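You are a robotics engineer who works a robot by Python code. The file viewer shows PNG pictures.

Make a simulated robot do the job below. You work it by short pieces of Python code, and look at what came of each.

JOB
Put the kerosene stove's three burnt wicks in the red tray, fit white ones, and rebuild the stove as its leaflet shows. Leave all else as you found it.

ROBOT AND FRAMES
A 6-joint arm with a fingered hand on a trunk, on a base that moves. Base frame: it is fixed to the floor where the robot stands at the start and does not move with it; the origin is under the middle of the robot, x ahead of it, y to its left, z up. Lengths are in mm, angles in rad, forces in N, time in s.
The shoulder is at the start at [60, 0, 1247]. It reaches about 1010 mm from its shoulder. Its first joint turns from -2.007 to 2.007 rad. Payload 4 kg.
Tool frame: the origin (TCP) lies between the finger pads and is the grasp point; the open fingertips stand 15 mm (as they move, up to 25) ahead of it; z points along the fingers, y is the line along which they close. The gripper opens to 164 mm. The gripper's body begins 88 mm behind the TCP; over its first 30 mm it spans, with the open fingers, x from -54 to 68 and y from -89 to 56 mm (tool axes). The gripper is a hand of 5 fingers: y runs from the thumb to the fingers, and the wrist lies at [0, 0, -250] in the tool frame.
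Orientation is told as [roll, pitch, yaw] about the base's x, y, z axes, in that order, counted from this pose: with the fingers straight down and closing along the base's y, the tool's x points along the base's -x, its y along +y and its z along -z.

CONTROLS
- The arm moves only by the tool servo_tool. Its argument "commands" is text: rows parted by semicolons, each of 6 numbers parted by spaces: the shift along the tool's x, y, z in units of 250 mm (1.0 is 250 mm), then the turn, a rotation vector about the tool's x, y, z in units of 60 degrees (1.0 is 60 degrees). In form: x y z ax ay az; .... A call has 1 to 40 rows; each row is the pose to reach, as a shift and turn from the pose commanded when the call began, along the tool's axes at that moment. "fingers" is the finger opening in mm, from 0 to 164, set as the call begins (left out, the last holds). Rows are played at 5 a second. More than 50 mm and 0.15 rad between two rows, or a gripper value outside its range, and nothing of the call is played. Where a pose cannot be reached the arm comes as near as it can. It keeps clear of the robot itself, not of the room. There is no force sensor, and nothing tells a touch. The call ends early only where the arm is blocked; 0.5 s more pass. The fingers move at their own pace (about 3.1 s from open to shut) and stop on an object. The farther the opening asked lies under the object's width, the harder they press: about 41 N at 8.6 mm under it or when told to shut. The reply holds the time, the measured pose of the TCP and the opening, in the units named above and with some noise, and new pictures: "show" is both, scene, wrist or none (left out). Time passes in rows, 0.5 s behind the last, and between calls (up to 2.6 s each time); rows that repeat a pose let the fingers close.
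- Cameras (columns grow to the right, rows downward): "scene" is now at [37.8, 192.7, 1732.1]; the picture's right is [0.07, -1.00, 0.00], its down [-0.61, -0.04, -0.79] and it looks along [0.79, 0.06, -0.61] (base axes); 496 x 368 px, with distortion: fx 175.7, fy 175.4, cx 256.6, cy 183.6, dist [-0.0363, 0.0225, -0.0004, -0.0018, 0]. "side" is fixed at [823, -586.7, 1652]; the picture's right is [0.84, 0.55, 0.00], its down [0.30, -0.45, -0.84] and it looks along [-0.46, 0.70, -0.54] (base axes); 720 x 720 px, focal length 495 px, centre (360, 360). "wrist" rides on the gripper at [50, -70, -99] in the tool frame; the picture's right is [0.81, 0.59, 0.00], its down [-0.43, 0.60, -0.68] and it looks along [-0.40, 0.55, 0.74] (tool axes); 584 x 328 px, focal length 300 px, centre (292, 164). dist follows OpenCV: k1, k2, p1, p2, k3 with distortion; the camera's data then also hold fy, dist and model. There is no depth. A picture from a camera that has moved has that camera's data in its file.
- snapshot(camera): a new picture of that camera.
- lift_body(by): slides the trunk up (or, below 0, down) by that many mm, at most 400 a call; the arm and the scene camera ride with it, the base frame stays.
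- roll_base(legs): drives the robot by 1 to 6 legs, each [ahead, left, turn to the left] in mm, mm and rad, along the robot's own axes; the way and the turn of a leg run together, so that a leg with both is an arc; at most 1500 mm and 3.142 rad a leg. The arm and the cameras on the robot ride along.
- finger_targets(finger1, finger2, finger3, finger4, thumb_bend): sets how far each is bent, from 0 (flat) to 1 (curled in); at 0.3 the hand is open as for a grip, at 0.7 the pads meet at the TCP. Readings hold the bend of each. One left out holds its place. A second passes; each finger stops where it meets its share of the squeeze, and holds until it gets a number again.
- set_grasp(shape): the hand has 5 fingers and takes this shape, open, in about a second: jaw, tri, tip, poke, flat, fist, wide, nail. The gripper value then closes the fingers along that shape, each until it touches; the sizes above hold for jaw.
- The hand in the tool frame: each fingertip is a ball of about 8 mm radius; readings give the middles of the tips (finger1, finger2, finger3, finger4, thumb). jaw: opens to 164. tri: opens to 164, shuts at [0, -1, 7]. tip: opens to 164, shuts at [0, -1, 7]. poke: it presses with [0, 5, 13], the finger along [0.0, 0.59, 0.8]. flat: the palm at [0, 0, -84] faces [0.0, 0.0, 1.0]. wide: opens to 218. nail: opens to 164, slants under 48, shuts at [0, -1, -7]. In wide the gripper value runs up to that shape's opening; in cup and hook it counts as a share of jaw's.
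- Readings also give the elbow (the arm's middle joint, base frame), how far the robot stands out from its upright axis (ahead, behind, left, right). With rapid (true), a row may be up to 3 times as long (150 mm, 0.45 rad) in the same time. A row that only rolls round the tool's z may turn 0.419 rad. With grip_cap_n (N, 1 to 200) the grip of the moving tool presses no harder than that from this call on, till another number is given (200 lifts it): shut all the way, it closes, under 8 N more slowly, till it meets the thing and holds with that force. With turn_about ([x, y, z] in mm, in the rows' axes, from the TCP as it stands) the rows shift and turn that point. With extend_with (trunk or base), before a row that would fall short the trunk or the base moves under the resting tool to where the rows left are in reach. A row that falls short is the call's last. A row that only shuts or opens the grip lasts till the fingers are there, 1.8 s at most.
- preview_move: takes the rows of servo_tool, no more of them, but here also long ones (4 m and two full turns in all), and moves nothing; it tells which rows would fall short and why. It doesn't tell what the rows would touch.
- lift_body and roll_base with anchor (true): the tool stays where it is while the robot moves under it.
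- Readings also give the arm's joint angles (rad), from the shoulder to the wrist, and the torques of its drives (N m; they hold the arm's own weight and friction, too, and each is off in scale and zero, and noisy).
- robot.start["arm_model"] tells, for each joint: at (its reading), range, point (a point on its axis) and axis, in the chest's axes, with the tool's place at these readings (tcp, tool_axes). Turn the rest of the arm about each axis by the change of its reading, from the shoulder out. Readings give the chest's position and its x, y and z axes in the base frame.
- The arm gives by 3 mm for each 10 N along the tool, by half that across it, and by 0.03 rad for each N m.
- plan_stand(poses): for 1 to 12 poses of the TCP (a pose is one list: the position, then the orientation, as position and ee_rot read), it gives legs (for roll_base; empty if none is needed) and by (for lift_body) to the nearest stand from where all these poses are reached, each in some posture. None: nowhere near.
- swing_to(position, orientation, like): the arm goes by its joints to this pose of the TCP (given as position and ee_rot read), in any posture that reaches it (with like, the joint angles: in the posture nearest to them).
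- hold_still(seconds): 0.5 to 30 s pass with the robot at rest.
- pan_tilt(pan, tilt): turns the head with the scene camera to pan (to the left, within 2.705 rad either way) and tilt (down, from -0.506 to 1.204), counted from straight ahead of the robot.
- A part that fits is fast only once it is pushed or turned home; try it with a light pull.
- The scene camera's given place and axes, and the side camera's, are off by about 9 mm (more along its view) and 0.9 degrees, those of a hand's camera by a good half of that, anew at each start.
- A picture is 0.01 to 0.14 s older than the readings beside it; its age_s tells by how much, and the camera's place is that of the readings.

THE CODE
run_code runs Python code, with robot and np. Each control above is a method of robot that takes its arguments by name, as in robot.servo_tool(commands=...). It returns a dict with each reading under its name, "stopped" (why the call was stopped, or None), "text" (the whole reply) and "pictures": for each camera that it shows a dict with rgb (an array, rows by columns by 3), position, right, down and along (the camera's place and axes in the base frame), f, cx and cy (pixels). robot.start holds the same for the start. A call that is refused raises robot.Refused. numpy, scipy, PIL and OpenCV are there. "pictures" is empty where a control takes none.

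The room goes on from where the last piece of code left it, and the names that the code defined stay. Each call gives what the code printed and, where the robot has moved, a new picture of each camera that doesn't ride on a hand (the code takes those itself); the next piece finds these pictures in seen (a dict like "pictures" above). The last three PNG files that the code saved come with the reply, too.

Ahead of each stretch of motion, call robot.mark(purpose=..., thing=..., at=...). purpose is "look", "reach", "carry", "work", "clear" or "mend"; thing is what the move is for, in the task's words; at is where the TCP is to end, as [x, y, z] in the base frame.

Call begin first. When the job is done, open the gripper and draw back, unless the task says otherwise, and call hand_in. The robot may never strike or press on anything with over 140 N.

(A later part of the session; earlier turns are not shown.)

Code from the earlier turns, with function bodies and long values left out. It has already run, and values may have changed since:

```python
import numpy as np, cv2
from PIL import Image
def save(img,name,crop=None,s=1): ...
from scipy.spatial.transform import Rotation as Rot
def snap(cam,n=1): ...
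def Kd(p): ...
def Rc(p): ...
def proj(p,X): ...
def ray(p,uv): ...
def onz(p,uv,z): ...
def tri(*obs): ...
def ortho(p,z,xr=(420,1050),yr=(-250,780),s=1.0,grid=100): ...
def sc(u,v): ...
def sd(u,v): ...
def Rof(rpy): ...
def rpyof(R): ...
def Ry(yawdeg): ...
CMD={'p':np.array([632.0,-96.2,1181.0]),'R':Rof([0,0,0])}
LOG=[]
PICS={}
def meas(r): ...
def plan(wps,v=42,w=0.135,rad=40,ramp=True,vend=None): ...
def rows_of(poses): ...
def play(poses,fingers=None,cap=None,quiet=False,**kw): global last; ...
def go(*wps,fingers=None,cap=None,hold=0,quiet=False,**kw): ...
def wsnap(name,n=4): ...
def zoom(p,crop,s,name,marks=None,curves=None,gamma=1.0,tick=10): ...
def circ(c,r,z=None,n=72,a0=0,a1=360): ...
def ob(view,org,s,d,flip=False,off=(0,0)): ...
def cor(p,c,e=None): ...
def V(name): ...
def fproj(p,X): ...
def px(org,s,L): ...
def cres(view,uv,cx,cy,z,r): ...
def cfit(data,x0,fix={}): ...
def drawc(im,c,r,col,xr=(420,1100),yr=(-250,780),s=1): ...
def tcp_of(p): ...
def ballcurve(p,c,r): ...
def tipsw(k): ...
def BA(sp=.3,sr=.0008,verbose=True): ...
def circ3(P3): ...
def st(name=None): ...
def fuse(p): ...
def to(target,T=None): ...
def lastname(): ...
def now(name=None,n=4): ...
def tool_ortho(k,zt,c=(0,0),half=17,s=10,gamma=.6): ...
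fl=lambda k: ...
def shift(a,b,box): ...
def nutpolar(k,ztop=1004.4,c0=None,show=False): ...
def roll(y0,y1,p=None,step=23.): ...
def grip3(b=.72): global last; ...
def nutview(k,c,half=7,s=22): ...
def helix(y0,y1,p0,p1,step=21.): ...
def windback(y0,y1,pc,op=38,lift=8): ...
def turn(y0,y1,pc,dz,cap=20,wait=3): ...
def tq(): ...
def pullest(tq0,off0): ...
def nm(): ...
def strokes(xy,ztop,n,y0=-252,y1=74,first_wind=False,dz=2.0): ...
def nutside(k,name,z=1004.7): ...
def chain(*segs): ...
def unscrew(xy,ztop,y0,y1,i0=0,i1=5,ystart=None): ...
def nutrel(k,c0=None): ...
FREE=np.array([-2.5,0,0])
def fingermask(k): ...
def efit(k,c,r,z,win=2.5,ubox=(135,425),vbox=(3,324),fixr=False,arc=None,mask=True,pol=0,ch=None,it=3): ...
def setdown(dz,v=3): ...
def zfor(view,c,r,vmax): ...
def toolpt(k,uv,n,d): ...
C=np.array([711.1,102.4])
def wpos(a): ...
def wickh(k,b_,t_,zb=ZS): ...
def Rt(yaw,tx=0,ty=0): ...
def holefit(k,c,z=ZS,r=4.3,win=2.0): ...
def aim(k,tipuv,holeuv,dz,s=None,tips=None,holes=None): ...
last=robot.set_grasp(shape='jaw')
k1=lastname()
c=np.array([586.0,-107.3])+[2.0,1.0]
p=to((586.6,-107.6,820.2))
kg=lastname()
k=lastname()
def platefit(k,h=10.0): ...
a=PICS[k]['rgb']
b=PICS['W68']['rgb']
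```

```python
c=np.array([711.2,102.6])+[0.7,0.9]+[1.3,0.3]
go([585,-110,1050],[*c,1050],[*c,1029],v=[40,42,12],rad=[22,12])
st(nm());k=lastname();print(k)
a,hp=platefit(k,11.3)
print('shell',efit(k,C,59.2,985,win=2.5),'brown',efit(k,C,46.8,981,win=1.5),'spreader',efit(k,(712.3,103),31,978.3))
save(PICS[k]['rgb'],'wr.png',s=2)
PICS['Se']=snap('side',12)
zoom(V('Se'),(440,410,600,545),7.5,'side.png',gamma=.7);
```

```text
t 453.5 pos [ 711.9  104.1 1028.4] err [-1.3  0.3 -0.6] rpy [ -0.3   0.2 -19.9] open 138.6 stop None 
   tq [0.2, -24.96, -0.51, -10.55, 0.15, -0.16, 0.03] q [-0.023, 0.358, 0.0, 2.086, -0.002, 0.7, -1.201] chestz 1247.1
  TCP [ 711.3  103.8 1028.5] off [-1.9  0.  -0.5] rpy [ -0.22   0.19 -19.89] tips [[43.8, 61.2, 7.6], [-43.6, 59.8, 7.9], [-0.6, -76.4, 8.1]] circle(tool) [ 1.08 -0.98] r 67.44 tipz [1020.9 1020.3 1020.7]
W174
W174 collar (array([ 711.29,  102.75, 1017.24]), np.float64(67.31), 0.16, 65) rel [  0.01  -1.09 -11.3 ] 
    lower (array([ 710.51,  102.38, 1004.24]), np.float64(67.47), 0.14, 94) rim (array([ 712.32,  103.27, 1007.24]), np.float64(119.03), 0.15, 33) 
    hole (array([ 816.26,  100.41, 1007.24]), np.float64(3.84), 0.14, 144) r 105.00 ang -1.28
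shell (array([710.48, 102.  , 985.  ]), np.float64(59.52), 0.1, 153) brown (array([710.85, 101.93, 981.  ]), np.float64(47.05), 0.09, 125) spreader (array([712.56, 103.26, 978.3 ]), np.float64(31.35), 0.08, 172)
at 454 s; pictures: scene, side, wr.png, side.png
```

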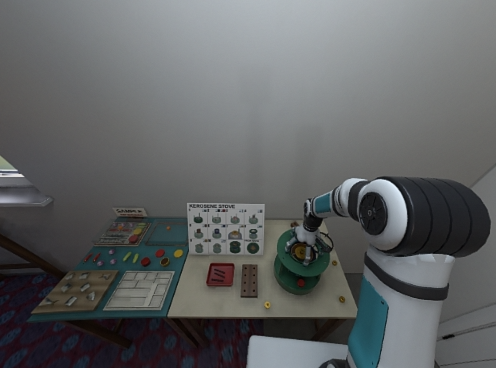

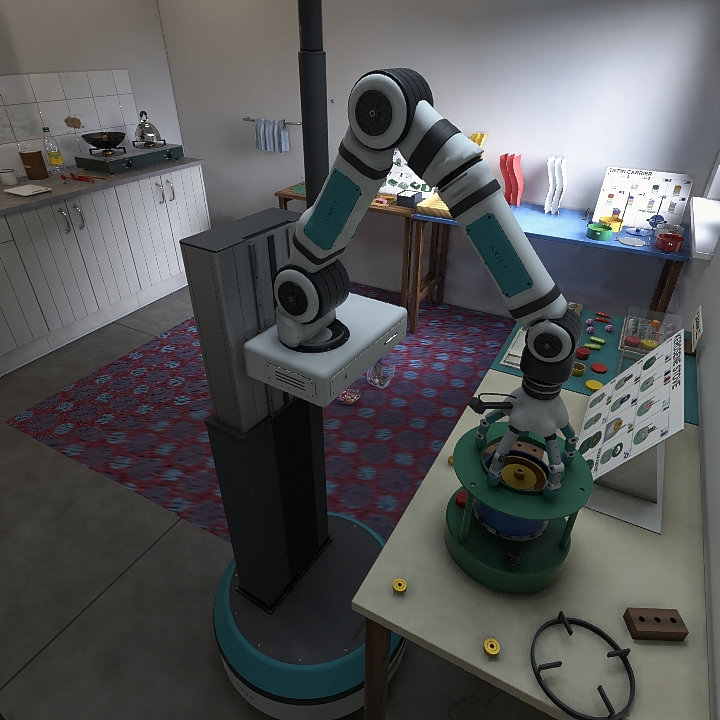

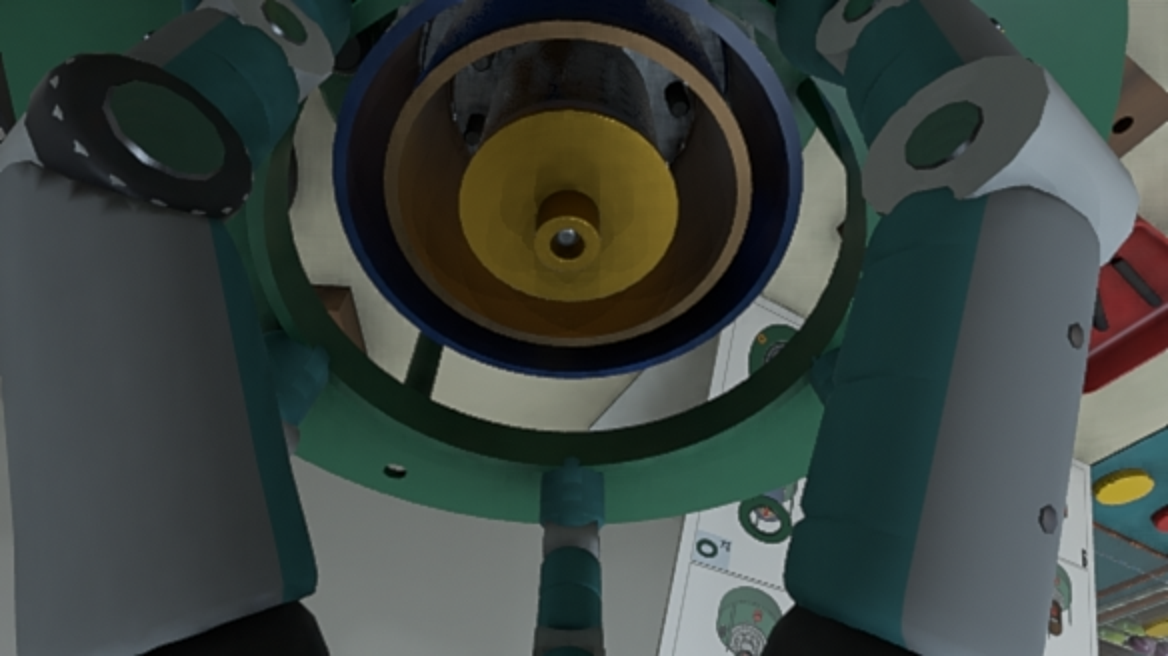

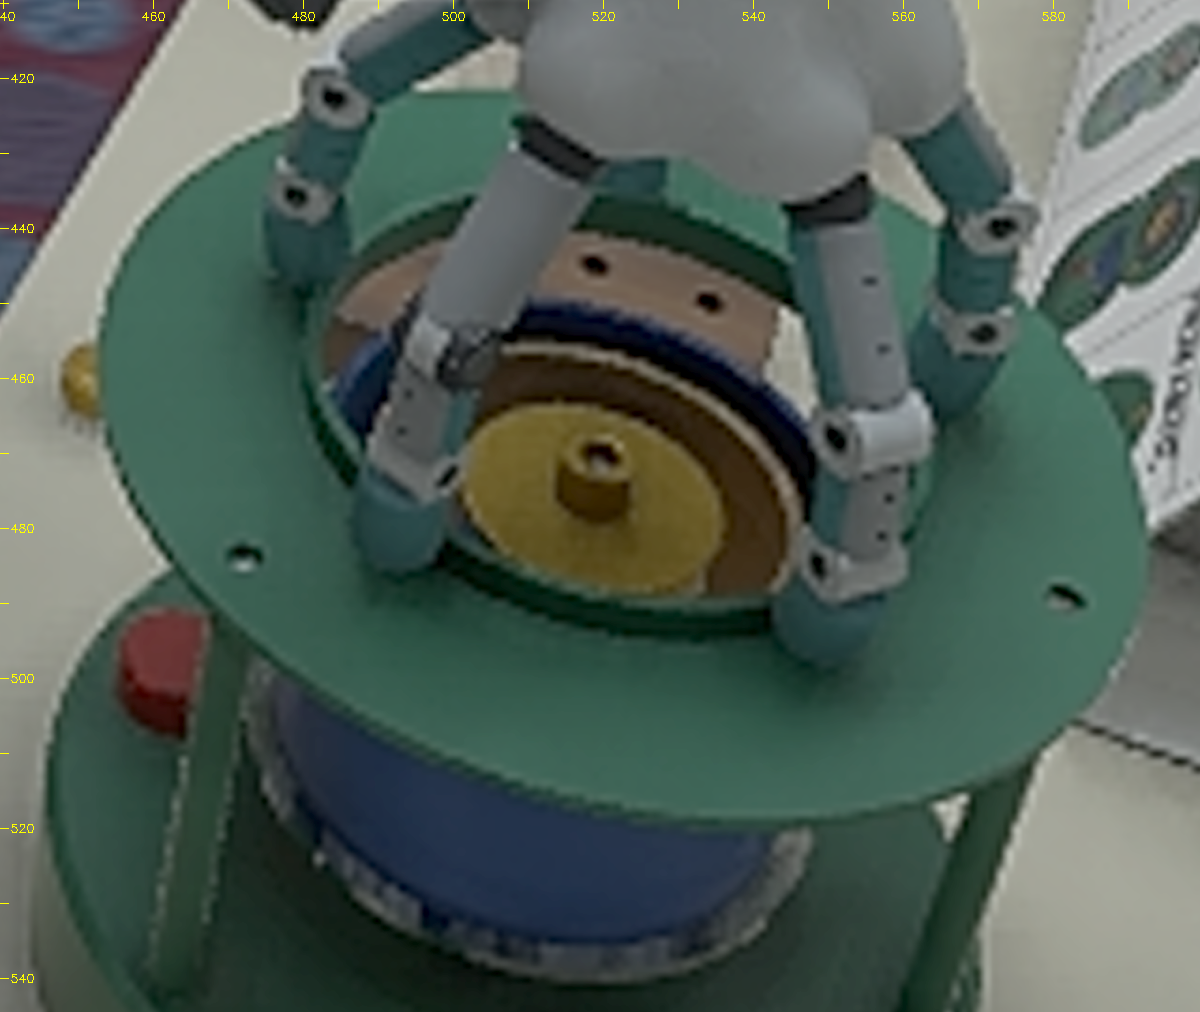

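```python
robot.mark(purpose='carry',thing='top plate onto the studs',at=[711,104,1011])
tq0=tq();p=CMD['p']+[0.0,0.0,0]
play([(p+[0,0,z],CMD['R']) for z in (-2,-4,-6,-8)])
st(nm());k=lastname();print(k,tq()-tq0)
a,hp=platefit(k,11.3)
print('shell',efit(k,C,59.2,985,win=2.5))
zoom(V(k),(150,190,300,280),7,'wr.png',gamma=.7);
PICS['Se']=snap('side',12)
zoom(V('Se'),(440,410,600,545),7.5,'side.png',gamma=.7);
```

```text
t 454.7 pos [ 711.6  102.7 1021.3] err [-1.6 -1.1  0.3] rpy [ -0.3   0.2 -19.9] open 138.6 stop None 
   tq [0.24, -24.23, -0.52, -10.63, 0.1, -0.05, 0.05] q [-0.021, 0.374, 0.0, 2.086, -0.002, 0.684, -1.201] chestz 1247.2
  TCP [ 711.5  103.  1020.8] off [-1.7 -0.8 -0.2] rpy [ -0.2    0.16 -19.92] tips [[43.8, 61.2, 7.6], [-43.6, 59.8, 7.9], [-0.6, -76.4, 8.1]] circle(tool) [ 1.08 -0.98] r 67.44 tipz [1013.1 1012.6 1013. ]
W175 [ 0.04  0.73 -0.01 -0.08 -0.05  0.11  0.02]
W175 collar (array([ 711.71,  101.99, 1009.54]), np.float64(67.12), 0.16, 66) rel [  0.24  -1.01 -11.3 ] 
    lower (array([710.8 , 101.54, 996.54]), np.float64(67.46), 0.14, 98) rim (array([712.8 , 102.42, 999.54]), np.float64(118.9), 0.14, 34) 
    hole (array([816.53,  99.66, 999.54]), np.float64(4.02), 0.17, 102) r 104.85 ang -1.27
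shell (array([711.77, 100.96, 985.  ]), np.float64(60.92), 0.15, 70)
at 455 s; pictures: scene, side, wr.png, side.png
```

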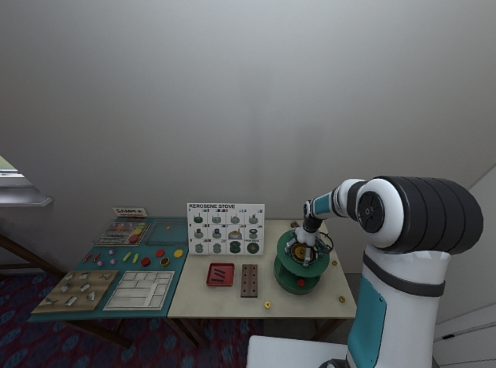

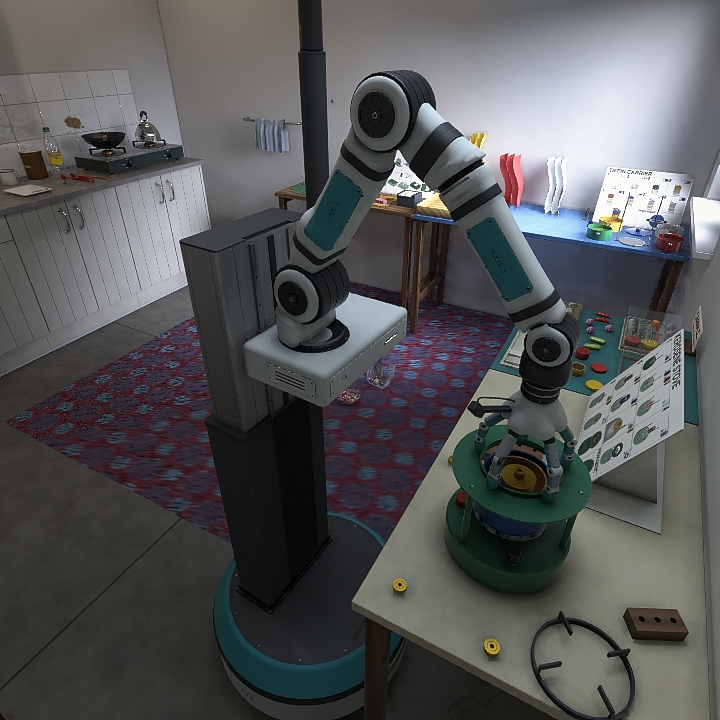

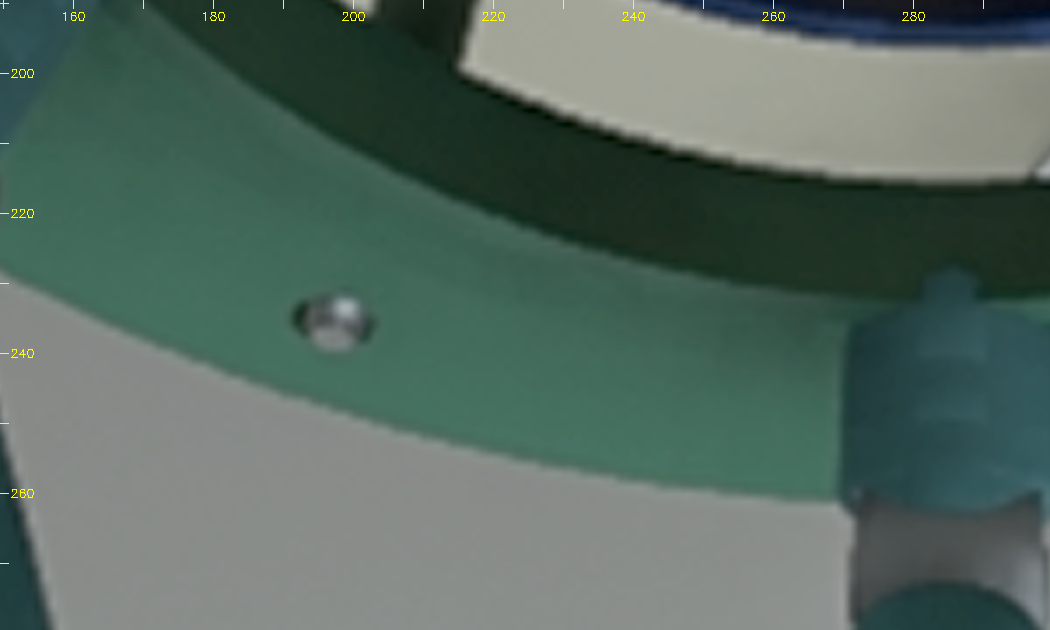

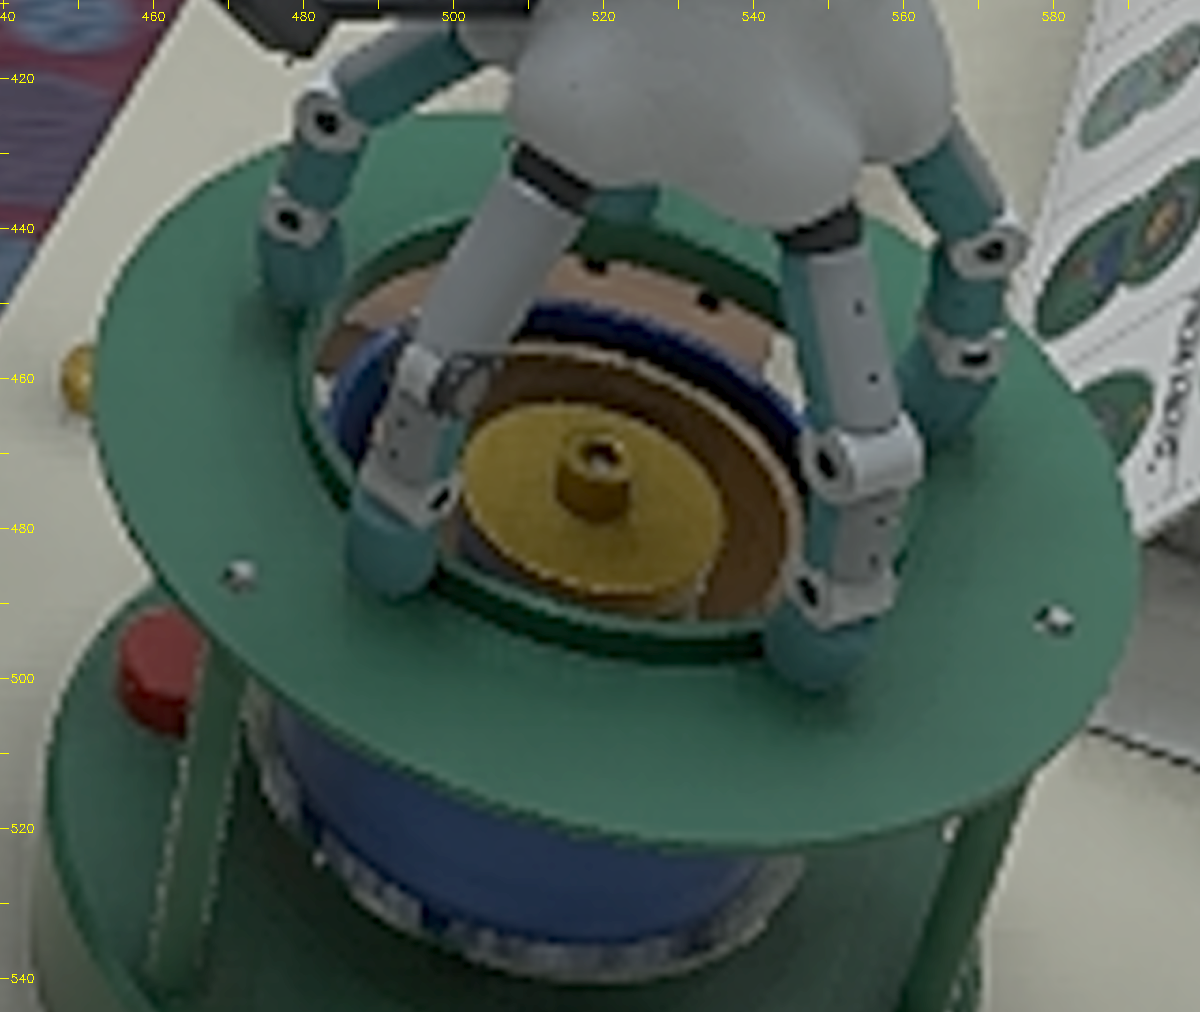

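```python
tq0=tq();p=CMD['p']+[-0.3,0.2,0]
play([(p+[0,0,z],CMD['R']) for z in (-4,-8,-11,-12)])
st(nm());k=lastname();print(k,tq()-tq0)
a,hp=platefit(k,11.3)
a=zoom(V(k),(160,205,240,270),9,None,gamma=.7);b=zoom(V('W67'),(160,205,240,270),9,None,gamma=.7)
Image.fromarray(np.hstack([a,b])).save('o.png')
print(FREE)
```

```text
t 455.7 pos [ 711.3  104.7 1010.7] err [-1.6  0.7  1.7] rpy [ -0.3   0.5 -19.9] open 138.6 stop None 
   tq [0.82, -21.02, -0.28, -8.65, -0.09, -0.32, -0.01] q [-0.021, 0.398, 0.0, 2.082, -0.002, 0.667, -1.201] chestz 1247.3
  TCP [ 711.6  105.  1010.8] off [-1.3  1.   1.8] rpy [ -0.24   0.4  -19.91] tips [[44.2, 59.6, 8.7], [-44.2, 58.6, 7.2], [0.5, -78.1, 7.4]] circle(tool) [ 0.7  -2.38] r 67.72 tipz [1002.2 1003.1 1003.8]
W176 [ 0.58  3.21  0.24  1.98 -0.19 -0.27 -0.06]
W176 collar (array([711.51, 104.1 , 999.54]), np.float64(66.5), 0.21, 63) rel [ -0.14  -0.92 -11.3 ] 
    lower (array([710.05, 102.9 , 986.54]), np.float64(67.64), 0.13, 75) rim (array([710.1 , 103.29, 989.54]), np.float64(120.01), 0.15, 34) 
    hole (array([815.5 , 101.02, 989.54]), np.float64(4.04), 0.14, 95) r 104.04 ang -1.70
[-2.191  0.533  0.084]
at 456 s; pictures: scene, side, o.png
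```

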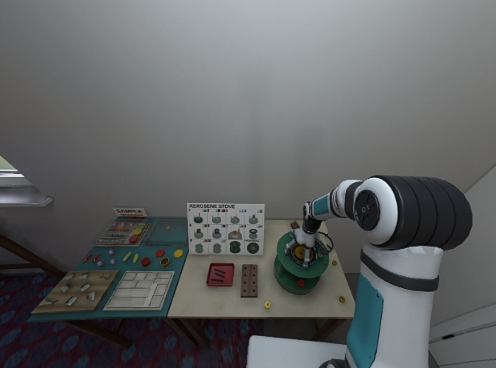

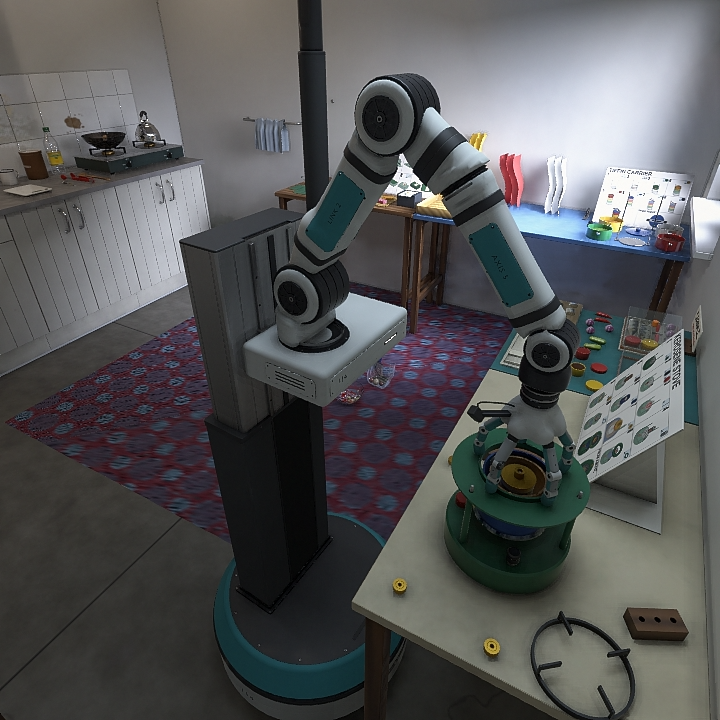

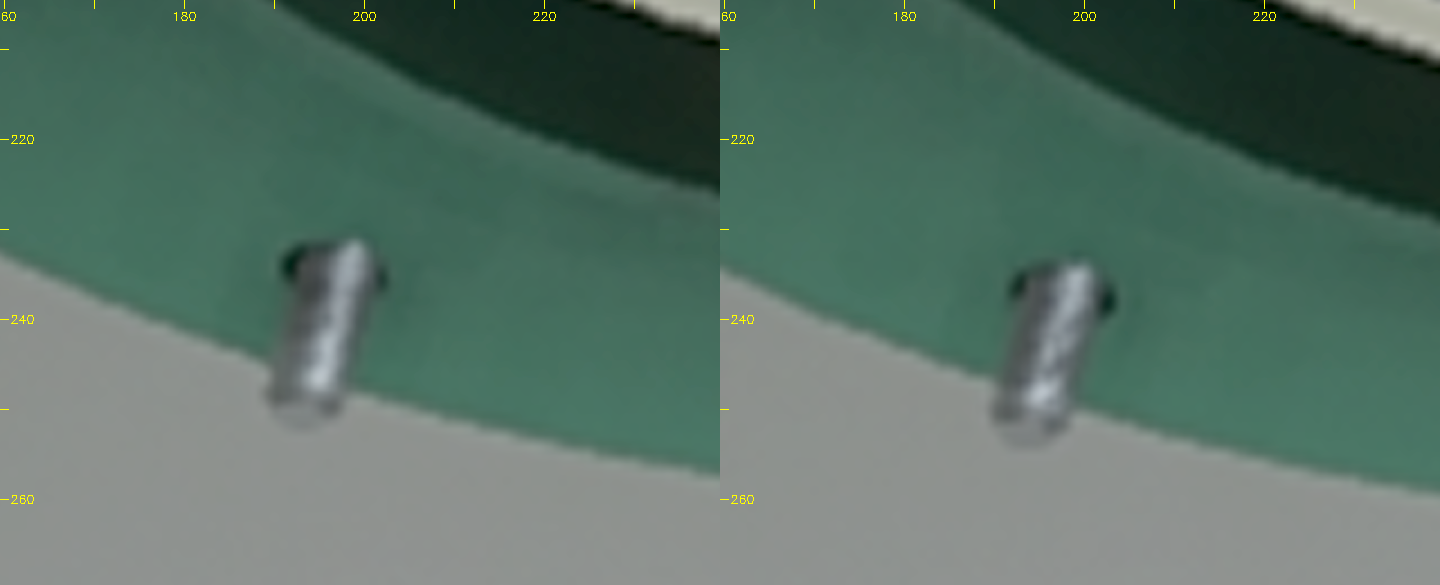

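```python
for i in range(20,66):
    k='W%d'%i
    if k in PICS and 'T' in PICS[k]:
        P_=PICS[k];tp=P_['tips'];print(k,P_['T'].round(1),'yaw %.0f'%np.degrees(rpyof(P_['Rm']))[2],'r %.1f'%np.hypot(tp[:,0],tp[:,1]).mean())
```

```text
W20 [ 833.3  101.2 1011.1] yaw 112 r 60.9
W21 [ 830.4  101.8 1011.5] yaw 68 r 59.1
W22 [ 830.6  102.7 1013.1] yaw 68 r 59.1
W23 [ 814.8   99.4 1029.3] yaw 110 r 26.0
W24 [ 815.   101.4 1008.4] yaw 110 r 18.0
W25 [ 814.7  100.6 1008.8] yaw 110 r 17.0
W26 [ 815.5  101.  1009.3] yaw 72 r 17.4
W27 [ 817.2  101.6 1010.7] yaw 108 r 26.6
W28 [ 815.6  100.3 1009.8] yaw 74 r 17.3
W29 [ 816.8   99.6 1010.4] yaw 108 r 26.9
W31 [ 815.7  101.  1010.6] yaw 74 r 17.2
W32 [ 815.4  100.6 1012.6] yaw 108 r 26.8
W33 [ 815.5  100.4 1013.6] yaw 74 r 17.5
W34 [ 816.2  100.  1028.1] yaw 74 r 17.5
W35 [ 769.2 -114.7  815.5] yaw -10 r 17.7
W36 [ 769.5 -114.5  815.1] yaw -10 r 17.5
W37 [ 655.7   11.7 1027.6] yaw 108 r 27.1
W38 [ 657.7   12.4 1009.6] yaw 108 r 24.5
W39 [ 657.9   13.2 1009. ] yaw 64 r 17.4
W40 [ 655.2   12.2 1009.4] yaw 96 r 26.8
W41 [ 655.1   13.5 1009.3] yaw 64 r 17.2
W42 [ 657.4   11.8 1010.8] yaw 96 r 26.6
W43 [ 655.9   12.4 1009. ] yaw 64 r 17.7
W44 [ 656.    12.1 1010.5] yaw 96 r 26.5
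W45 [ 656.    13.  1010.9] yaw 64 r 17.4
W46 [ 656.4   14.  1011.5] yaw 96 r 26.4
W47 [ 656.5   12.6 1012.4] yaw 64 r 17.7
W48 [ 655.7   12.9 1016.1] yaw 64 r 17.5
W49 [ 587.2 -100.4  814.2] yaw -10 r 17.4
W50 [ 587.4 -100.5  814.1] yaw -10 r 17.3
W51 [ 661.1  194.2 1027.9] yaw 122 r 26.2
W52 [ 661.3  193.9 1011.2] yaw 122 r 18.2
W53 [ 661.1  194.  1011.1] yaw 89 r 17.2
W54 [ 660.8  195.5 1008.5] yaw 121 r 18.9
W55 [ 661.7  195.2 1008.4] yaw 89 r 17.7
W56 [ 660.5  194.8 1009.6] yaw 121 r 19.6
W57 [ 660.4  194.1 1008.8] yaw 89 r 17.4
W58 [ 660.7  195.2 1010.2] yaw 121 r 25.8
W59 [ 661.1  194.4 1010.1] yaw 89 r 16.9
W60 [ 661.5  196.  1010.8] yaw 121 r 26.8
W61 [ 661.2  195.  1014. ] yaw 89 r 17.3
W62 [ 660.8  194.  1017.4] yaw 89 r 17.3
W63 [538.9 248.1 815.6] yaw 8 r 17.3
W64 [539.2 248.  814.3] yaw 8 r 17.5
W65 [ 711.   101.  1046.9] yaw -20 r 90.7
at 456 s; pictures: none, as the robot has not moved
```

```python
for i,(c,r) in enumerate(LOG[:95]):
    if r['opening']<45 and c[0][2]>990:
        p,R=meas(r);print(i,r['time'],'cmd',c[0].round(1),'yaw %.0f'%np.degrees(rpyof(c[1]))[2],'err',(p-c[0]).round(1),'dyaw %.1f'%np.degrees(Rot.from_matrix(R@c[1].T).as_rotvec())[2],'op',r['opening'],'tq',r['joint torques'],'j7',r['joint angles'][6])
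```

```text
9 27.6 cmd [ 831.5  103.  1055. ] yaw -20 err [-1.4  0.8  0.1] dyaw 0.2 op 43.1 tq [0.19, -29.22, -0.37, -11.73, 0.13, -0.04, -0.02] j7 -1.206
10 28.9 cmd [ 832.   101.  1008.2] yaw -20 err [-0.2  1.1  1.2] dyaw 0.2 op 42.5 tq [0.92, -26.95, -0.12, -9.51, -0.18, -0.15, 0.01] j7 -1.211
11 30.6 cmd [ 831.6  100.5 1006.7] yaw -20 err [-1.1  0.4  1. ] dyaw 0.1 op 27.0 tq [0.4, -27.98, -0.56, -8.18, -0.1, 0.22, 0.0] j7 -1.21
12 31.5 cmd [ 831.6  100.5 1010.7] yaw -20 err [-1.4  0.7 -2.5] dyaw -0.1 op 25.8 tq [0.26, -32.84, -0.41, -10.63, -0.13, 0.93, -0.01] j7 -1.21
17 43.1 cmd [ 829.9   99.5 1008.1] yaw 112 err [-1.2  0.4  1.6] dyaw -0.1 op 35.0 tq [-0.39, -25.6, -0.48, -7.74, 0.15, 0.07, 0.05] j7 2.77
18 43.8 cmd [ 830.5   99.  1005.9] yaw 112 err [-1.1 -0.2  4.7] dyaw -0.3 op 35.3 tq [0.54, -23.58, -0.6, -5.93, 0.09, -0.16, -0.04] j7 2.77
22 57.9 cmd [ 817.2   99.  1028.2] yaw 110 err [-2.7  0.7  0.8] dyaw -0.3 op 37.2 tq [0.29, -28.68, -0.3, -10.97, -0.03, -0.16, 0.0] j7 2.803
23 59.0 cmd [ 817.6  101.  1007.9] yaw 110 err [-2.5  0.6 -0. ] dyaw -0.1 op 32.4 tq [0.54, -28.37, -0.59, -10.23, 0.17, 0.1, -0.02] j7 2.805
24 59.8 cmd [ 819.1  100.9 1008.5] yaw 110 err [-4.3 -0.7 -0.3] dyaw -0.1 op 31.5 tq [0.19, -30.62, -0.33, -12.6, 0.0, -0.69, 0.01] j7 2.803
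25 64.0 cmd [ 817.4  100.9 1012.5] yaw 72 err [-1.7 -0.5 -2.5] dyaw 0.1 op 32.5 tq [1.53, -34.45, -0.39, -13.62, -0.75, 0.2, 0.03] j7 -2.822
26 68.5 cmd [ 818.   100.5 1009.9] yaw 108 err [-0.8  1.2  1. ] dyaw -0.2 op 37.8 tq [-0.29, -28.83, -0.43, -9.83, 0.13, 0.03, 0.0] j7 2.843
27 73.6 cmd [ 817.1  100.3 1013.7] yaw 74 err [-1.9  0.  -4.2] dyaw 0.5 op 24.6 tq [0.11, -34.7, -0.71, -11.37, -0.1, 0.96, -0.02] j7 -2.857
28 78.1 cmd [ 817.5  100.4 1011.2] yaw 108 err [-1.6 -0.5 -1.6] dyaw -0.1 op 37.9 tq [0.24, -28.26, -0.54, -9.95, 0.17, 0.03, 0.0] j7 2.838
29 83.3 cmd [ 817.5  100.7 1013.1] yaw 74 err [-2.1  0.3 -2.2] dyaw 0.1 op 24.1 tq [0.22, -36.5, -0.36, -15.13, -0.08, -0.01, 0.04] j7 -2.854
30 87.8 cmd [ 817.5  100.7 1012. ] yaw 108 err [-2.2  0.1  0.5] dyaw -0.1 op 37.7 tq [0.02, -29.14, -0.58, -10.79, 0.06, -0.1, -0.02] j7 2.834
31 93.0 cmd [ 817.9  100.7 1013.7] yaw 74 err [-2.5 -0.9  0.7] dyaw 0.3 op 18.2 tq [0.21, -30.34, -0.71, -8.37, -0.06, 0.44, 0.05] j7 -2.848
32 94.2 cmd [ 817.9  100.7 1027.7] yaw 74 err [-2.  -0.2 -0.1] dyaw -0.2 op 18.4 tq [0.31, -30.19, -0.44, -10.83, 0.1, -0.11, 0.05] j7 -2.843
35 105.4 cmd [ 657.7   11.9 1027.8] yaw 108 err [-1.3 -0.5  0.3] dyaw 0.1 op 39.5 tq [0.27, -19.89, -0.43, -8.99, 0.2, -0.21, 0.03] j7 2.62
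36 106.5 cmd [ 658.7   12.8 1008.6] yaw 108 err [ 0.  -0.3  0.2] dyaw 0.1 op 34.9 tq [0.14, -19.71, -0.35, -7.8, 0.25, -0.16, 0.0] j7 2.621
37 111.0 cmd [ 658.1   12.8 1008.3] yaw 64 err [0.2 0.1 0.8] dyaw 0.3 op 21.2 tq [0.64, -19.62, -0.29, -7.22, -0.23, -0.07, 0.01] j7 -2.889
38 116.5 cmd [ 658.1   12.8 1008.6] yaw 96 err [-2.8 -1.3  0.4] dyaw 0.0 op 38.0 tq [-0.12, -19.13, -0.34, -6.45, 0.15, -0.07, 0.06] j7 2.831
39 120.9 cmd [ 658.6   13.  1009.1] yaw 64 err [-3.9  0.7 -0.3] dyaw 0.1 op 21.2 tq [0.24, -19.8, -0.31, -7.15, -0.17, -0.13, 0.02] j7 -2.883
40 126.4 cmd [ 658.5   13.  1009.4] yaw 96 err [-0.4 -0.8  0.9] dyaw 0.0 op 38.0 tq [-0.06, -20.3, -0.3, -7.83, 0.27, -0.35, 0.02] j7 2.834
41 131.7 cmd [ 658.3   13.4 1009.6] yaw 64 err [-1.9 -0.8 -0.4] dyaw 0.2 op 20.0 tq [-0.69, -20.96, -0.42, -7.78, 0.63, -0.04, 0.03] j7 -2.885
42 137.0 cmd [ 658.3   13.4 1010. ] yaw 96 err [-2.6 -1.3  0.4] dyaw 0.0 op 36.8 tq [0.35, -20.22, -0.54, -8.59, 0.2, -0.27, -0.01] j7 2.827
43 142.1 cmd [ 658.6   13.4 1012.2] yaw 64 err [-2.5 -0.9 -1.5] dyaw -0.2 op 19.8 tq [-0.13, -24.63, -0.39, -11.04, 0.42, -0.18, 0.06] j7 -2.885
44 146.7 cmd [ 658.6   13.4 1011. ] yaw 96 err [-2.4  1.   0.1] dyaw 0.0 op 37.7 tq [0.01, -19.65, -0.31, -8.78, 0.2, -0.3, 0.04] j7 2.831
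45 151.8 cmd [ 658.6   13.  1013.2] yaw 64 err [-1.3 -0.8 -0.5] dyaw 0.2 op 24.8 tq [0.74, -21.11, -0.51, -9.54, -0.04, -0.44, 0.09] j7 -2.899
46 152.8 cmd [ 658.6   13.  1016.7] yaw 64 err [-3.2  0.2 -0.6] dyaw 0.2 op 25.7 tq [0.48, -21.98, -0.36, -10.15, -0.2, -0.32, 0.07] j7 -2.896
49 162.9 cmd [ 663.3  193.  1028. ] yaw 122 err [-1.3  0.9 -0.1] dyaw -0.1 op 36.9 tq [0.03, -20.45, -0.56, -9.16, 0.02, -0.19, 0.01] j7 2.829
50 164.0 cmd [ 663.3  194.  1008.5] yaw 122 err [-1.2 -0.4  2.7] dyaw 0.0 op 35.1 tq [0.17, -18.44, -0.14, -6.67, 0.15, -0.39, 0.0] j7 2.827
51 168.5 cmd [ 663.   195.3 1007.6] yaw 89 err [-1.  -1.5  3.2] dyaw -0.1 op 34.6 tq [-0.65, -17.46, -0.58, -8.39, 0.65, -0.98, 0.03] j7 -2.875
52 173.2 cmd [ 663.   195.3 1008. ] yaw 121 err [-1.1 -0.   1. ] dyaw -0.1 op 36.8 tq [0.12, -19.28, -0.6, -7.68, 0.3, -0.43, 0.03] j7 2.854
53 177.8 cmd [ 663.2  195.1 1008.7] yaw 89 err [-1.3  0.2 -0.1] dyaw 0.1 op 33.1 tq [-0.28, -22.08, -0.21, -8.89, -0.11, -0.35, 0.06] j7 -2.885
54 182.7 cmd [ 663.2  195.1 1009.1] yaw 121 err [-3.3 -0.7 -0.1] dyaw 0.1 op 36.9 tq [0.03, -21.09, -0.4, -9.09, -0.1, -0.5, 0.0] j7 2.847
55 187.8 cmd [ 663.2  195.  1009.8] yaw 89 err [-3.  -1.  -1.1] dyaw 0.1 op 28.2 tq [-0.96, -22.13, -0.42, -9.65, 0.7, -0.58, 0.03] j7 -2.875
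56 193.3 cmd [ 663.2  195.  1010.1] yaw 121 err [-2.  -0.2 -0.5] dyaw -0.1 op 37.3 tq [0.03, -20.62, -0.63, -7.91, -0.11, -0.25, 0.03] j7 2.848
57 198.3 cmd [ 663.3  194.7 1012.4] yaw 89 err [-2.  -0.4 -2.8] dyaw 0.1 op 20.8 tq [0.08, -25.74, -0.58, -11.35, -0.1, -0.29, 0.05] j7 -2.873
58 202.9 cmd [ 663.3  194.7 1011.3] yaw 121 err [-2.9  1.7 -0.1] dyaw -0.2 op 36.9 tq [0.82, -19.93, -0.57, -8.64, -0.03, -0.28, 0.03] j7 2.848
59 208.0 cmd [ 663.4  194.3 1013.6] yaw 89 err [-2.5  0.  -0.1] dyaw 0.1 op 18.8 tq [0.15, -20.94, -0.48, -9.63, 0.18, -0.07, 0.08] j7 -2.873
60 209.1 cmd [ 663.4  194.3 1017.6] yaw 89 err [-2.3  0.4  0.1] dyaw -0.2 op 19.3 tq [-0.11, -21.24, -0.47, -7.69, 0.07, 0.08, 0.07] j7 -2.869
70 233.6 cmd [ 713.8  102.5 1030. ] yaw -20 err [-3.7 -0.7  2.8] dyaw 0.0 op 32.2 tq [0.33, -23.59, -0.55, -9.13, 0.14, -0.15, 0.03] j7 -1.208
71 234.7 cmd [716.3 104.1 992.6] yaw -20 err [-2.8 -2.1  5. ] dyaw 0.0 op 32.8 tq [0.01, -14.69, -0.34, -4.33, -0.07, -0.54, 0.08] j7 -1.204
72 235.9 cmd [714.5 103.4 990.2] yaw -20 err [-0.9 -1.4  5.9] dyaw 0.0 op 19.6 tq [0.11, -14.57, -0.25, -3.92, 0.01, -0.52, 0.08] j7 -1.201
73 236.6 cmd [714.5 103.4 995.2] yaw -20 err [-0.8 -1.1  1. ] dyaw 0.0 op 19.6 tq [-0.41, -22.21, -0.43, -7.29, 0.3, -0.33, 0.06] j7 -1.197
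74 237.4 cmd [714.5 103.4 999.7] yaw -20 err [-1.4 -1.  -0.9] dyaw 0.0 op 19.3 tq [0.4, -24.34, -0.61, -9.56, 0.17, -0.03, 0.03] j7 -1.204
75 238.8 cmd [ 714.5  103.4 1029.7] yaw -20 err [-2.  -0.2 -1.2] dyaw 0.0 op 19.3 tq [0.32, -22.92, -0.43, -10.41, 0.1, -0.04, 0.03] j7 -1.206
at 456 s; pictures: none, as the robot has not moved
```

```python
ims=[(255*(PICS[k]['rgb'][:230,140:430]/255.)**.7).astype(np.uint8) for k in ('W34','W33','W48','W62','W32','W23')]
Image.fromarray(np.vstack([np.hstack(ims[:3]),np.hstack(ims[3:])])).resize((1566,828),Image.BICUBIC).save('o.png')
print(nutpolar('W71',812.3,c0=(587.4,-100.5))[:2],nutpolar('W171',812.3,c0=(587.4,-100.5))[:2],nutpolar('W173',812.3,c0=(587.4,-100.5))[:2])
```

```text
(array([ 587.451, -103.876,  812.3  ]), np.float64(12.363591869963187)) (array([ 587.797, -104.058,  812.3  ]), np.float64(12.356688949652435)) (array([ 587.189, -103.285,  812.3  ]), np.float64(12.332281512052306))
at 456 s; pictures: o.png
```

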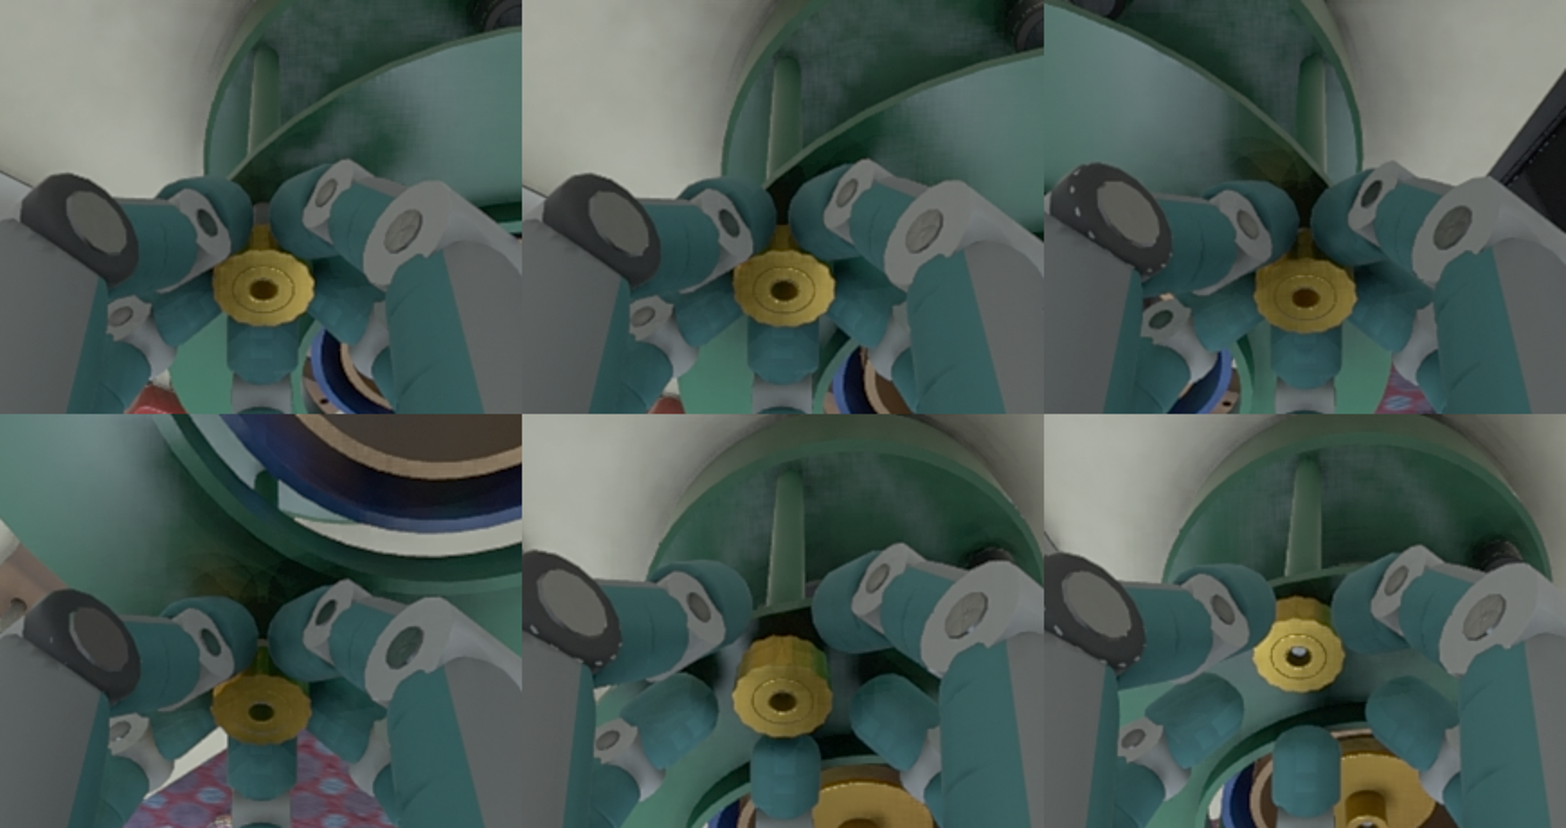

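```python
robot.mark(purpose='clear',thing='top plate',at=[711,103,1046])
p=CMD['p'].copy()
play([(p+[0,0,z],CMD['R']) for z in (1.5,3,10,26,38)],fingers=154,quiet=True)
now(nm());k1=lastname();print(k1,last['opening'],'shell',efit(k1,C,59.2,985,win=1.5),'collar',efit(k1,C,68,999.5,win=2),'rim',efit(k1,C,120,989.5,win=3),'holeB',efit(k1,(815.8,100.5),4,989.5,win=2,mask=False))
save(PICS[k1]['rgb'],'wr0.png',s=2)
PICS['Sg']=snap('side',12)
zoom(V('Sg'),(440,410,600,545),7.5,'side.png',gamma=.7,curves=[np.array([[815.9,100.4,1001],[656.6,12.6,1001],[661.1,194.8,1001]])]);
```

```text
W177 152.8 shell (array([709.98, 102.55, 985.  ]), np.float64(59.11), 0.09, 146) collar (array([710.46, 102.42, 999.5 ]), np.float64(67.85), 0.11, 111) rim (array([710.63, 102.91, 989.5 ]), np.float64(119.74), 0.14, 43) holeB (array([815.23,  99.54, 989.5 ]), np.float64(3.21), 0.19, 102)
at 457 s; pictures: scene, side, wr0.png, side.png
```

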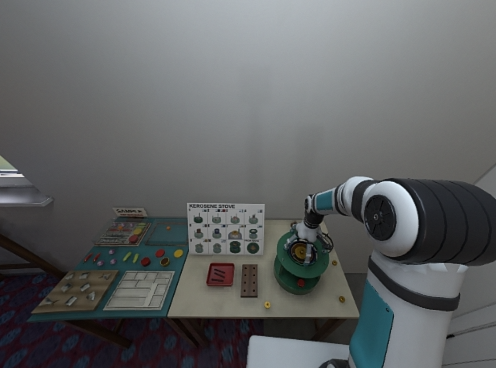

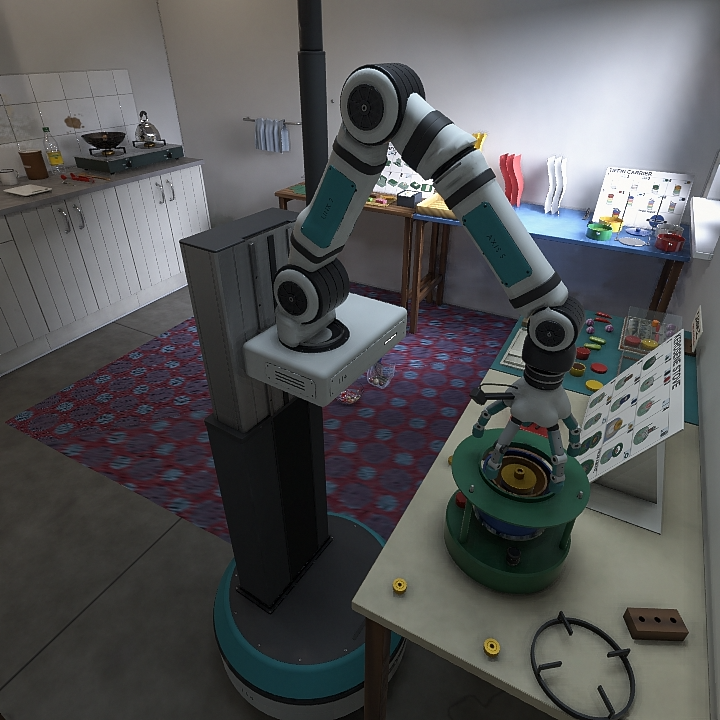

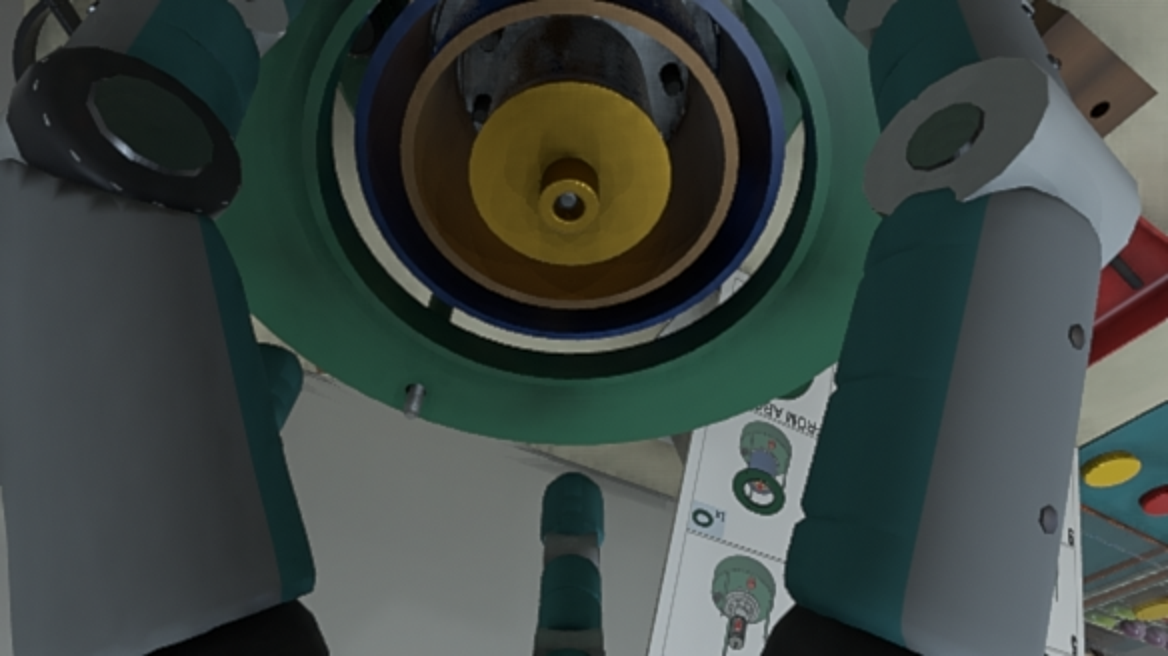

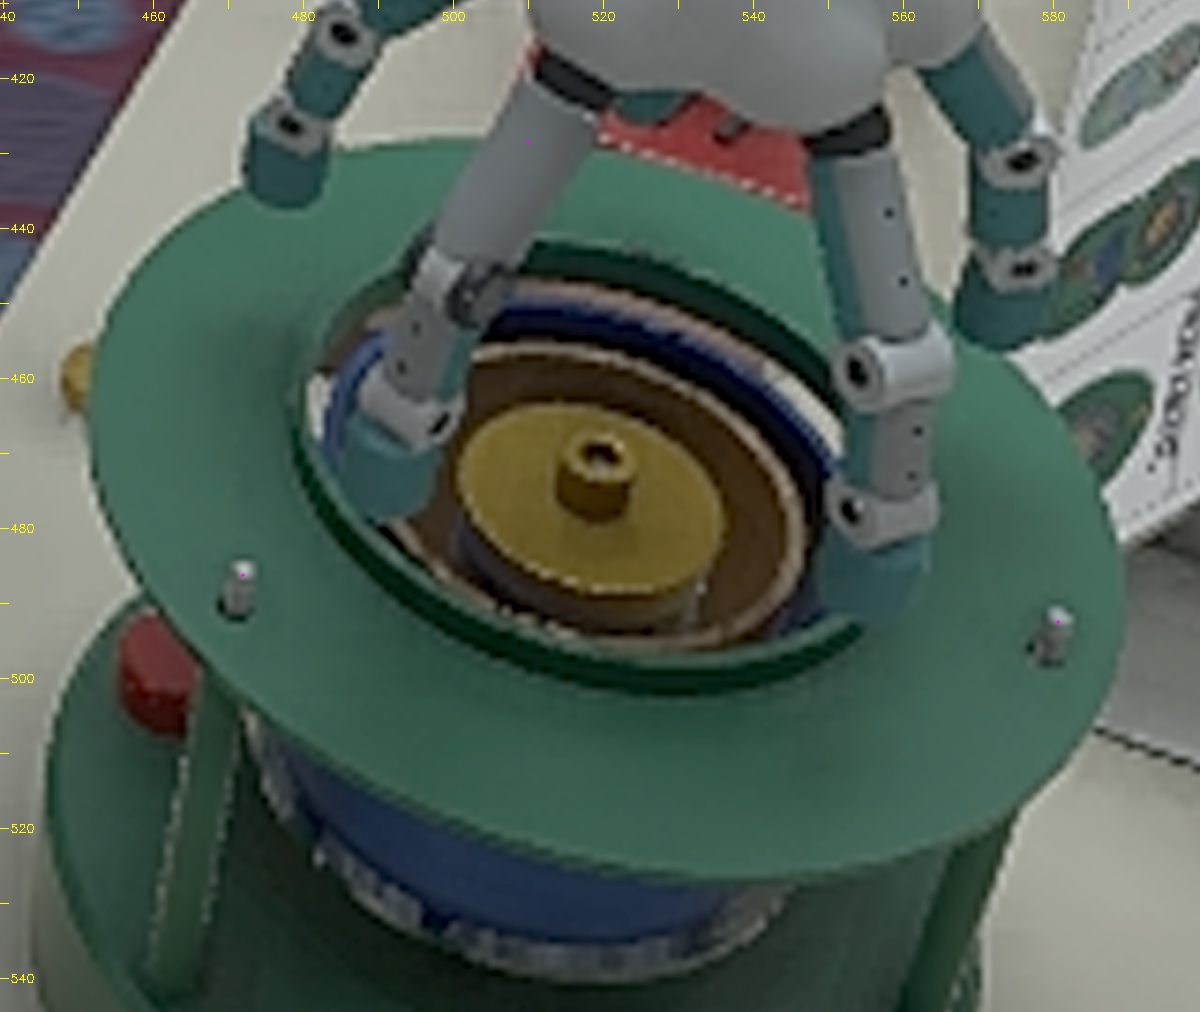

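```python
robot.mark(purpose='reach',thing='first nut',at=[587.5,-104,818])
c=np.array([587.5,-103.8])+[1.5,1.3]
go(([*c,1046],0),([*c,890],20),([*c,836],20),v=[44,42,22],rad=[60,0],fingers=37)
st(nm());k=lastname();print(k,nutpolar(k,812.3,c0=(587.5,-103.8))[:2],efit(k,(587.5,-103.8),3.6,812.3,win=2,mask=False))
save(PICS[k]['rgb'],'wr.png',s=2)
```

```text
t 460.8 pos [ 586.8 -102.7  835.8] err [-2.2 -0.2 -0.2] rpy [ 0.3  0.1 20.3] open 37.3 stop None 
   tq [0.07, -26.35, -0.45, -3.18, 0.0, -0.18, 0.07] q [0.541, 0.756, 0.0, 2.206, 0.003, 0.185, -2.466] chestz 1247.1
  TCP [ 586.7 -102.2  835.7] off [-2.3  0.3 -0.3] rpy [ 0.29  0.16 20.17] tips [[15.4, 20.8, 6.8], [-15.2, 20.4, 6.0], [-0.1, -26.7, 5.8]] circle(tool) [ 0.38 -0.58] r 18.13 tipz [829.1 829.8 829.8]
W178 (array([ 587.643, -104.119,  812.3  ]), np.float64(12.3832036553836)) (array([ 587.63, -104.05,  812.3 ]), np.float64(3.43), 0.12, 167)
at 461 s; pictures: scene, side, wr.png
```

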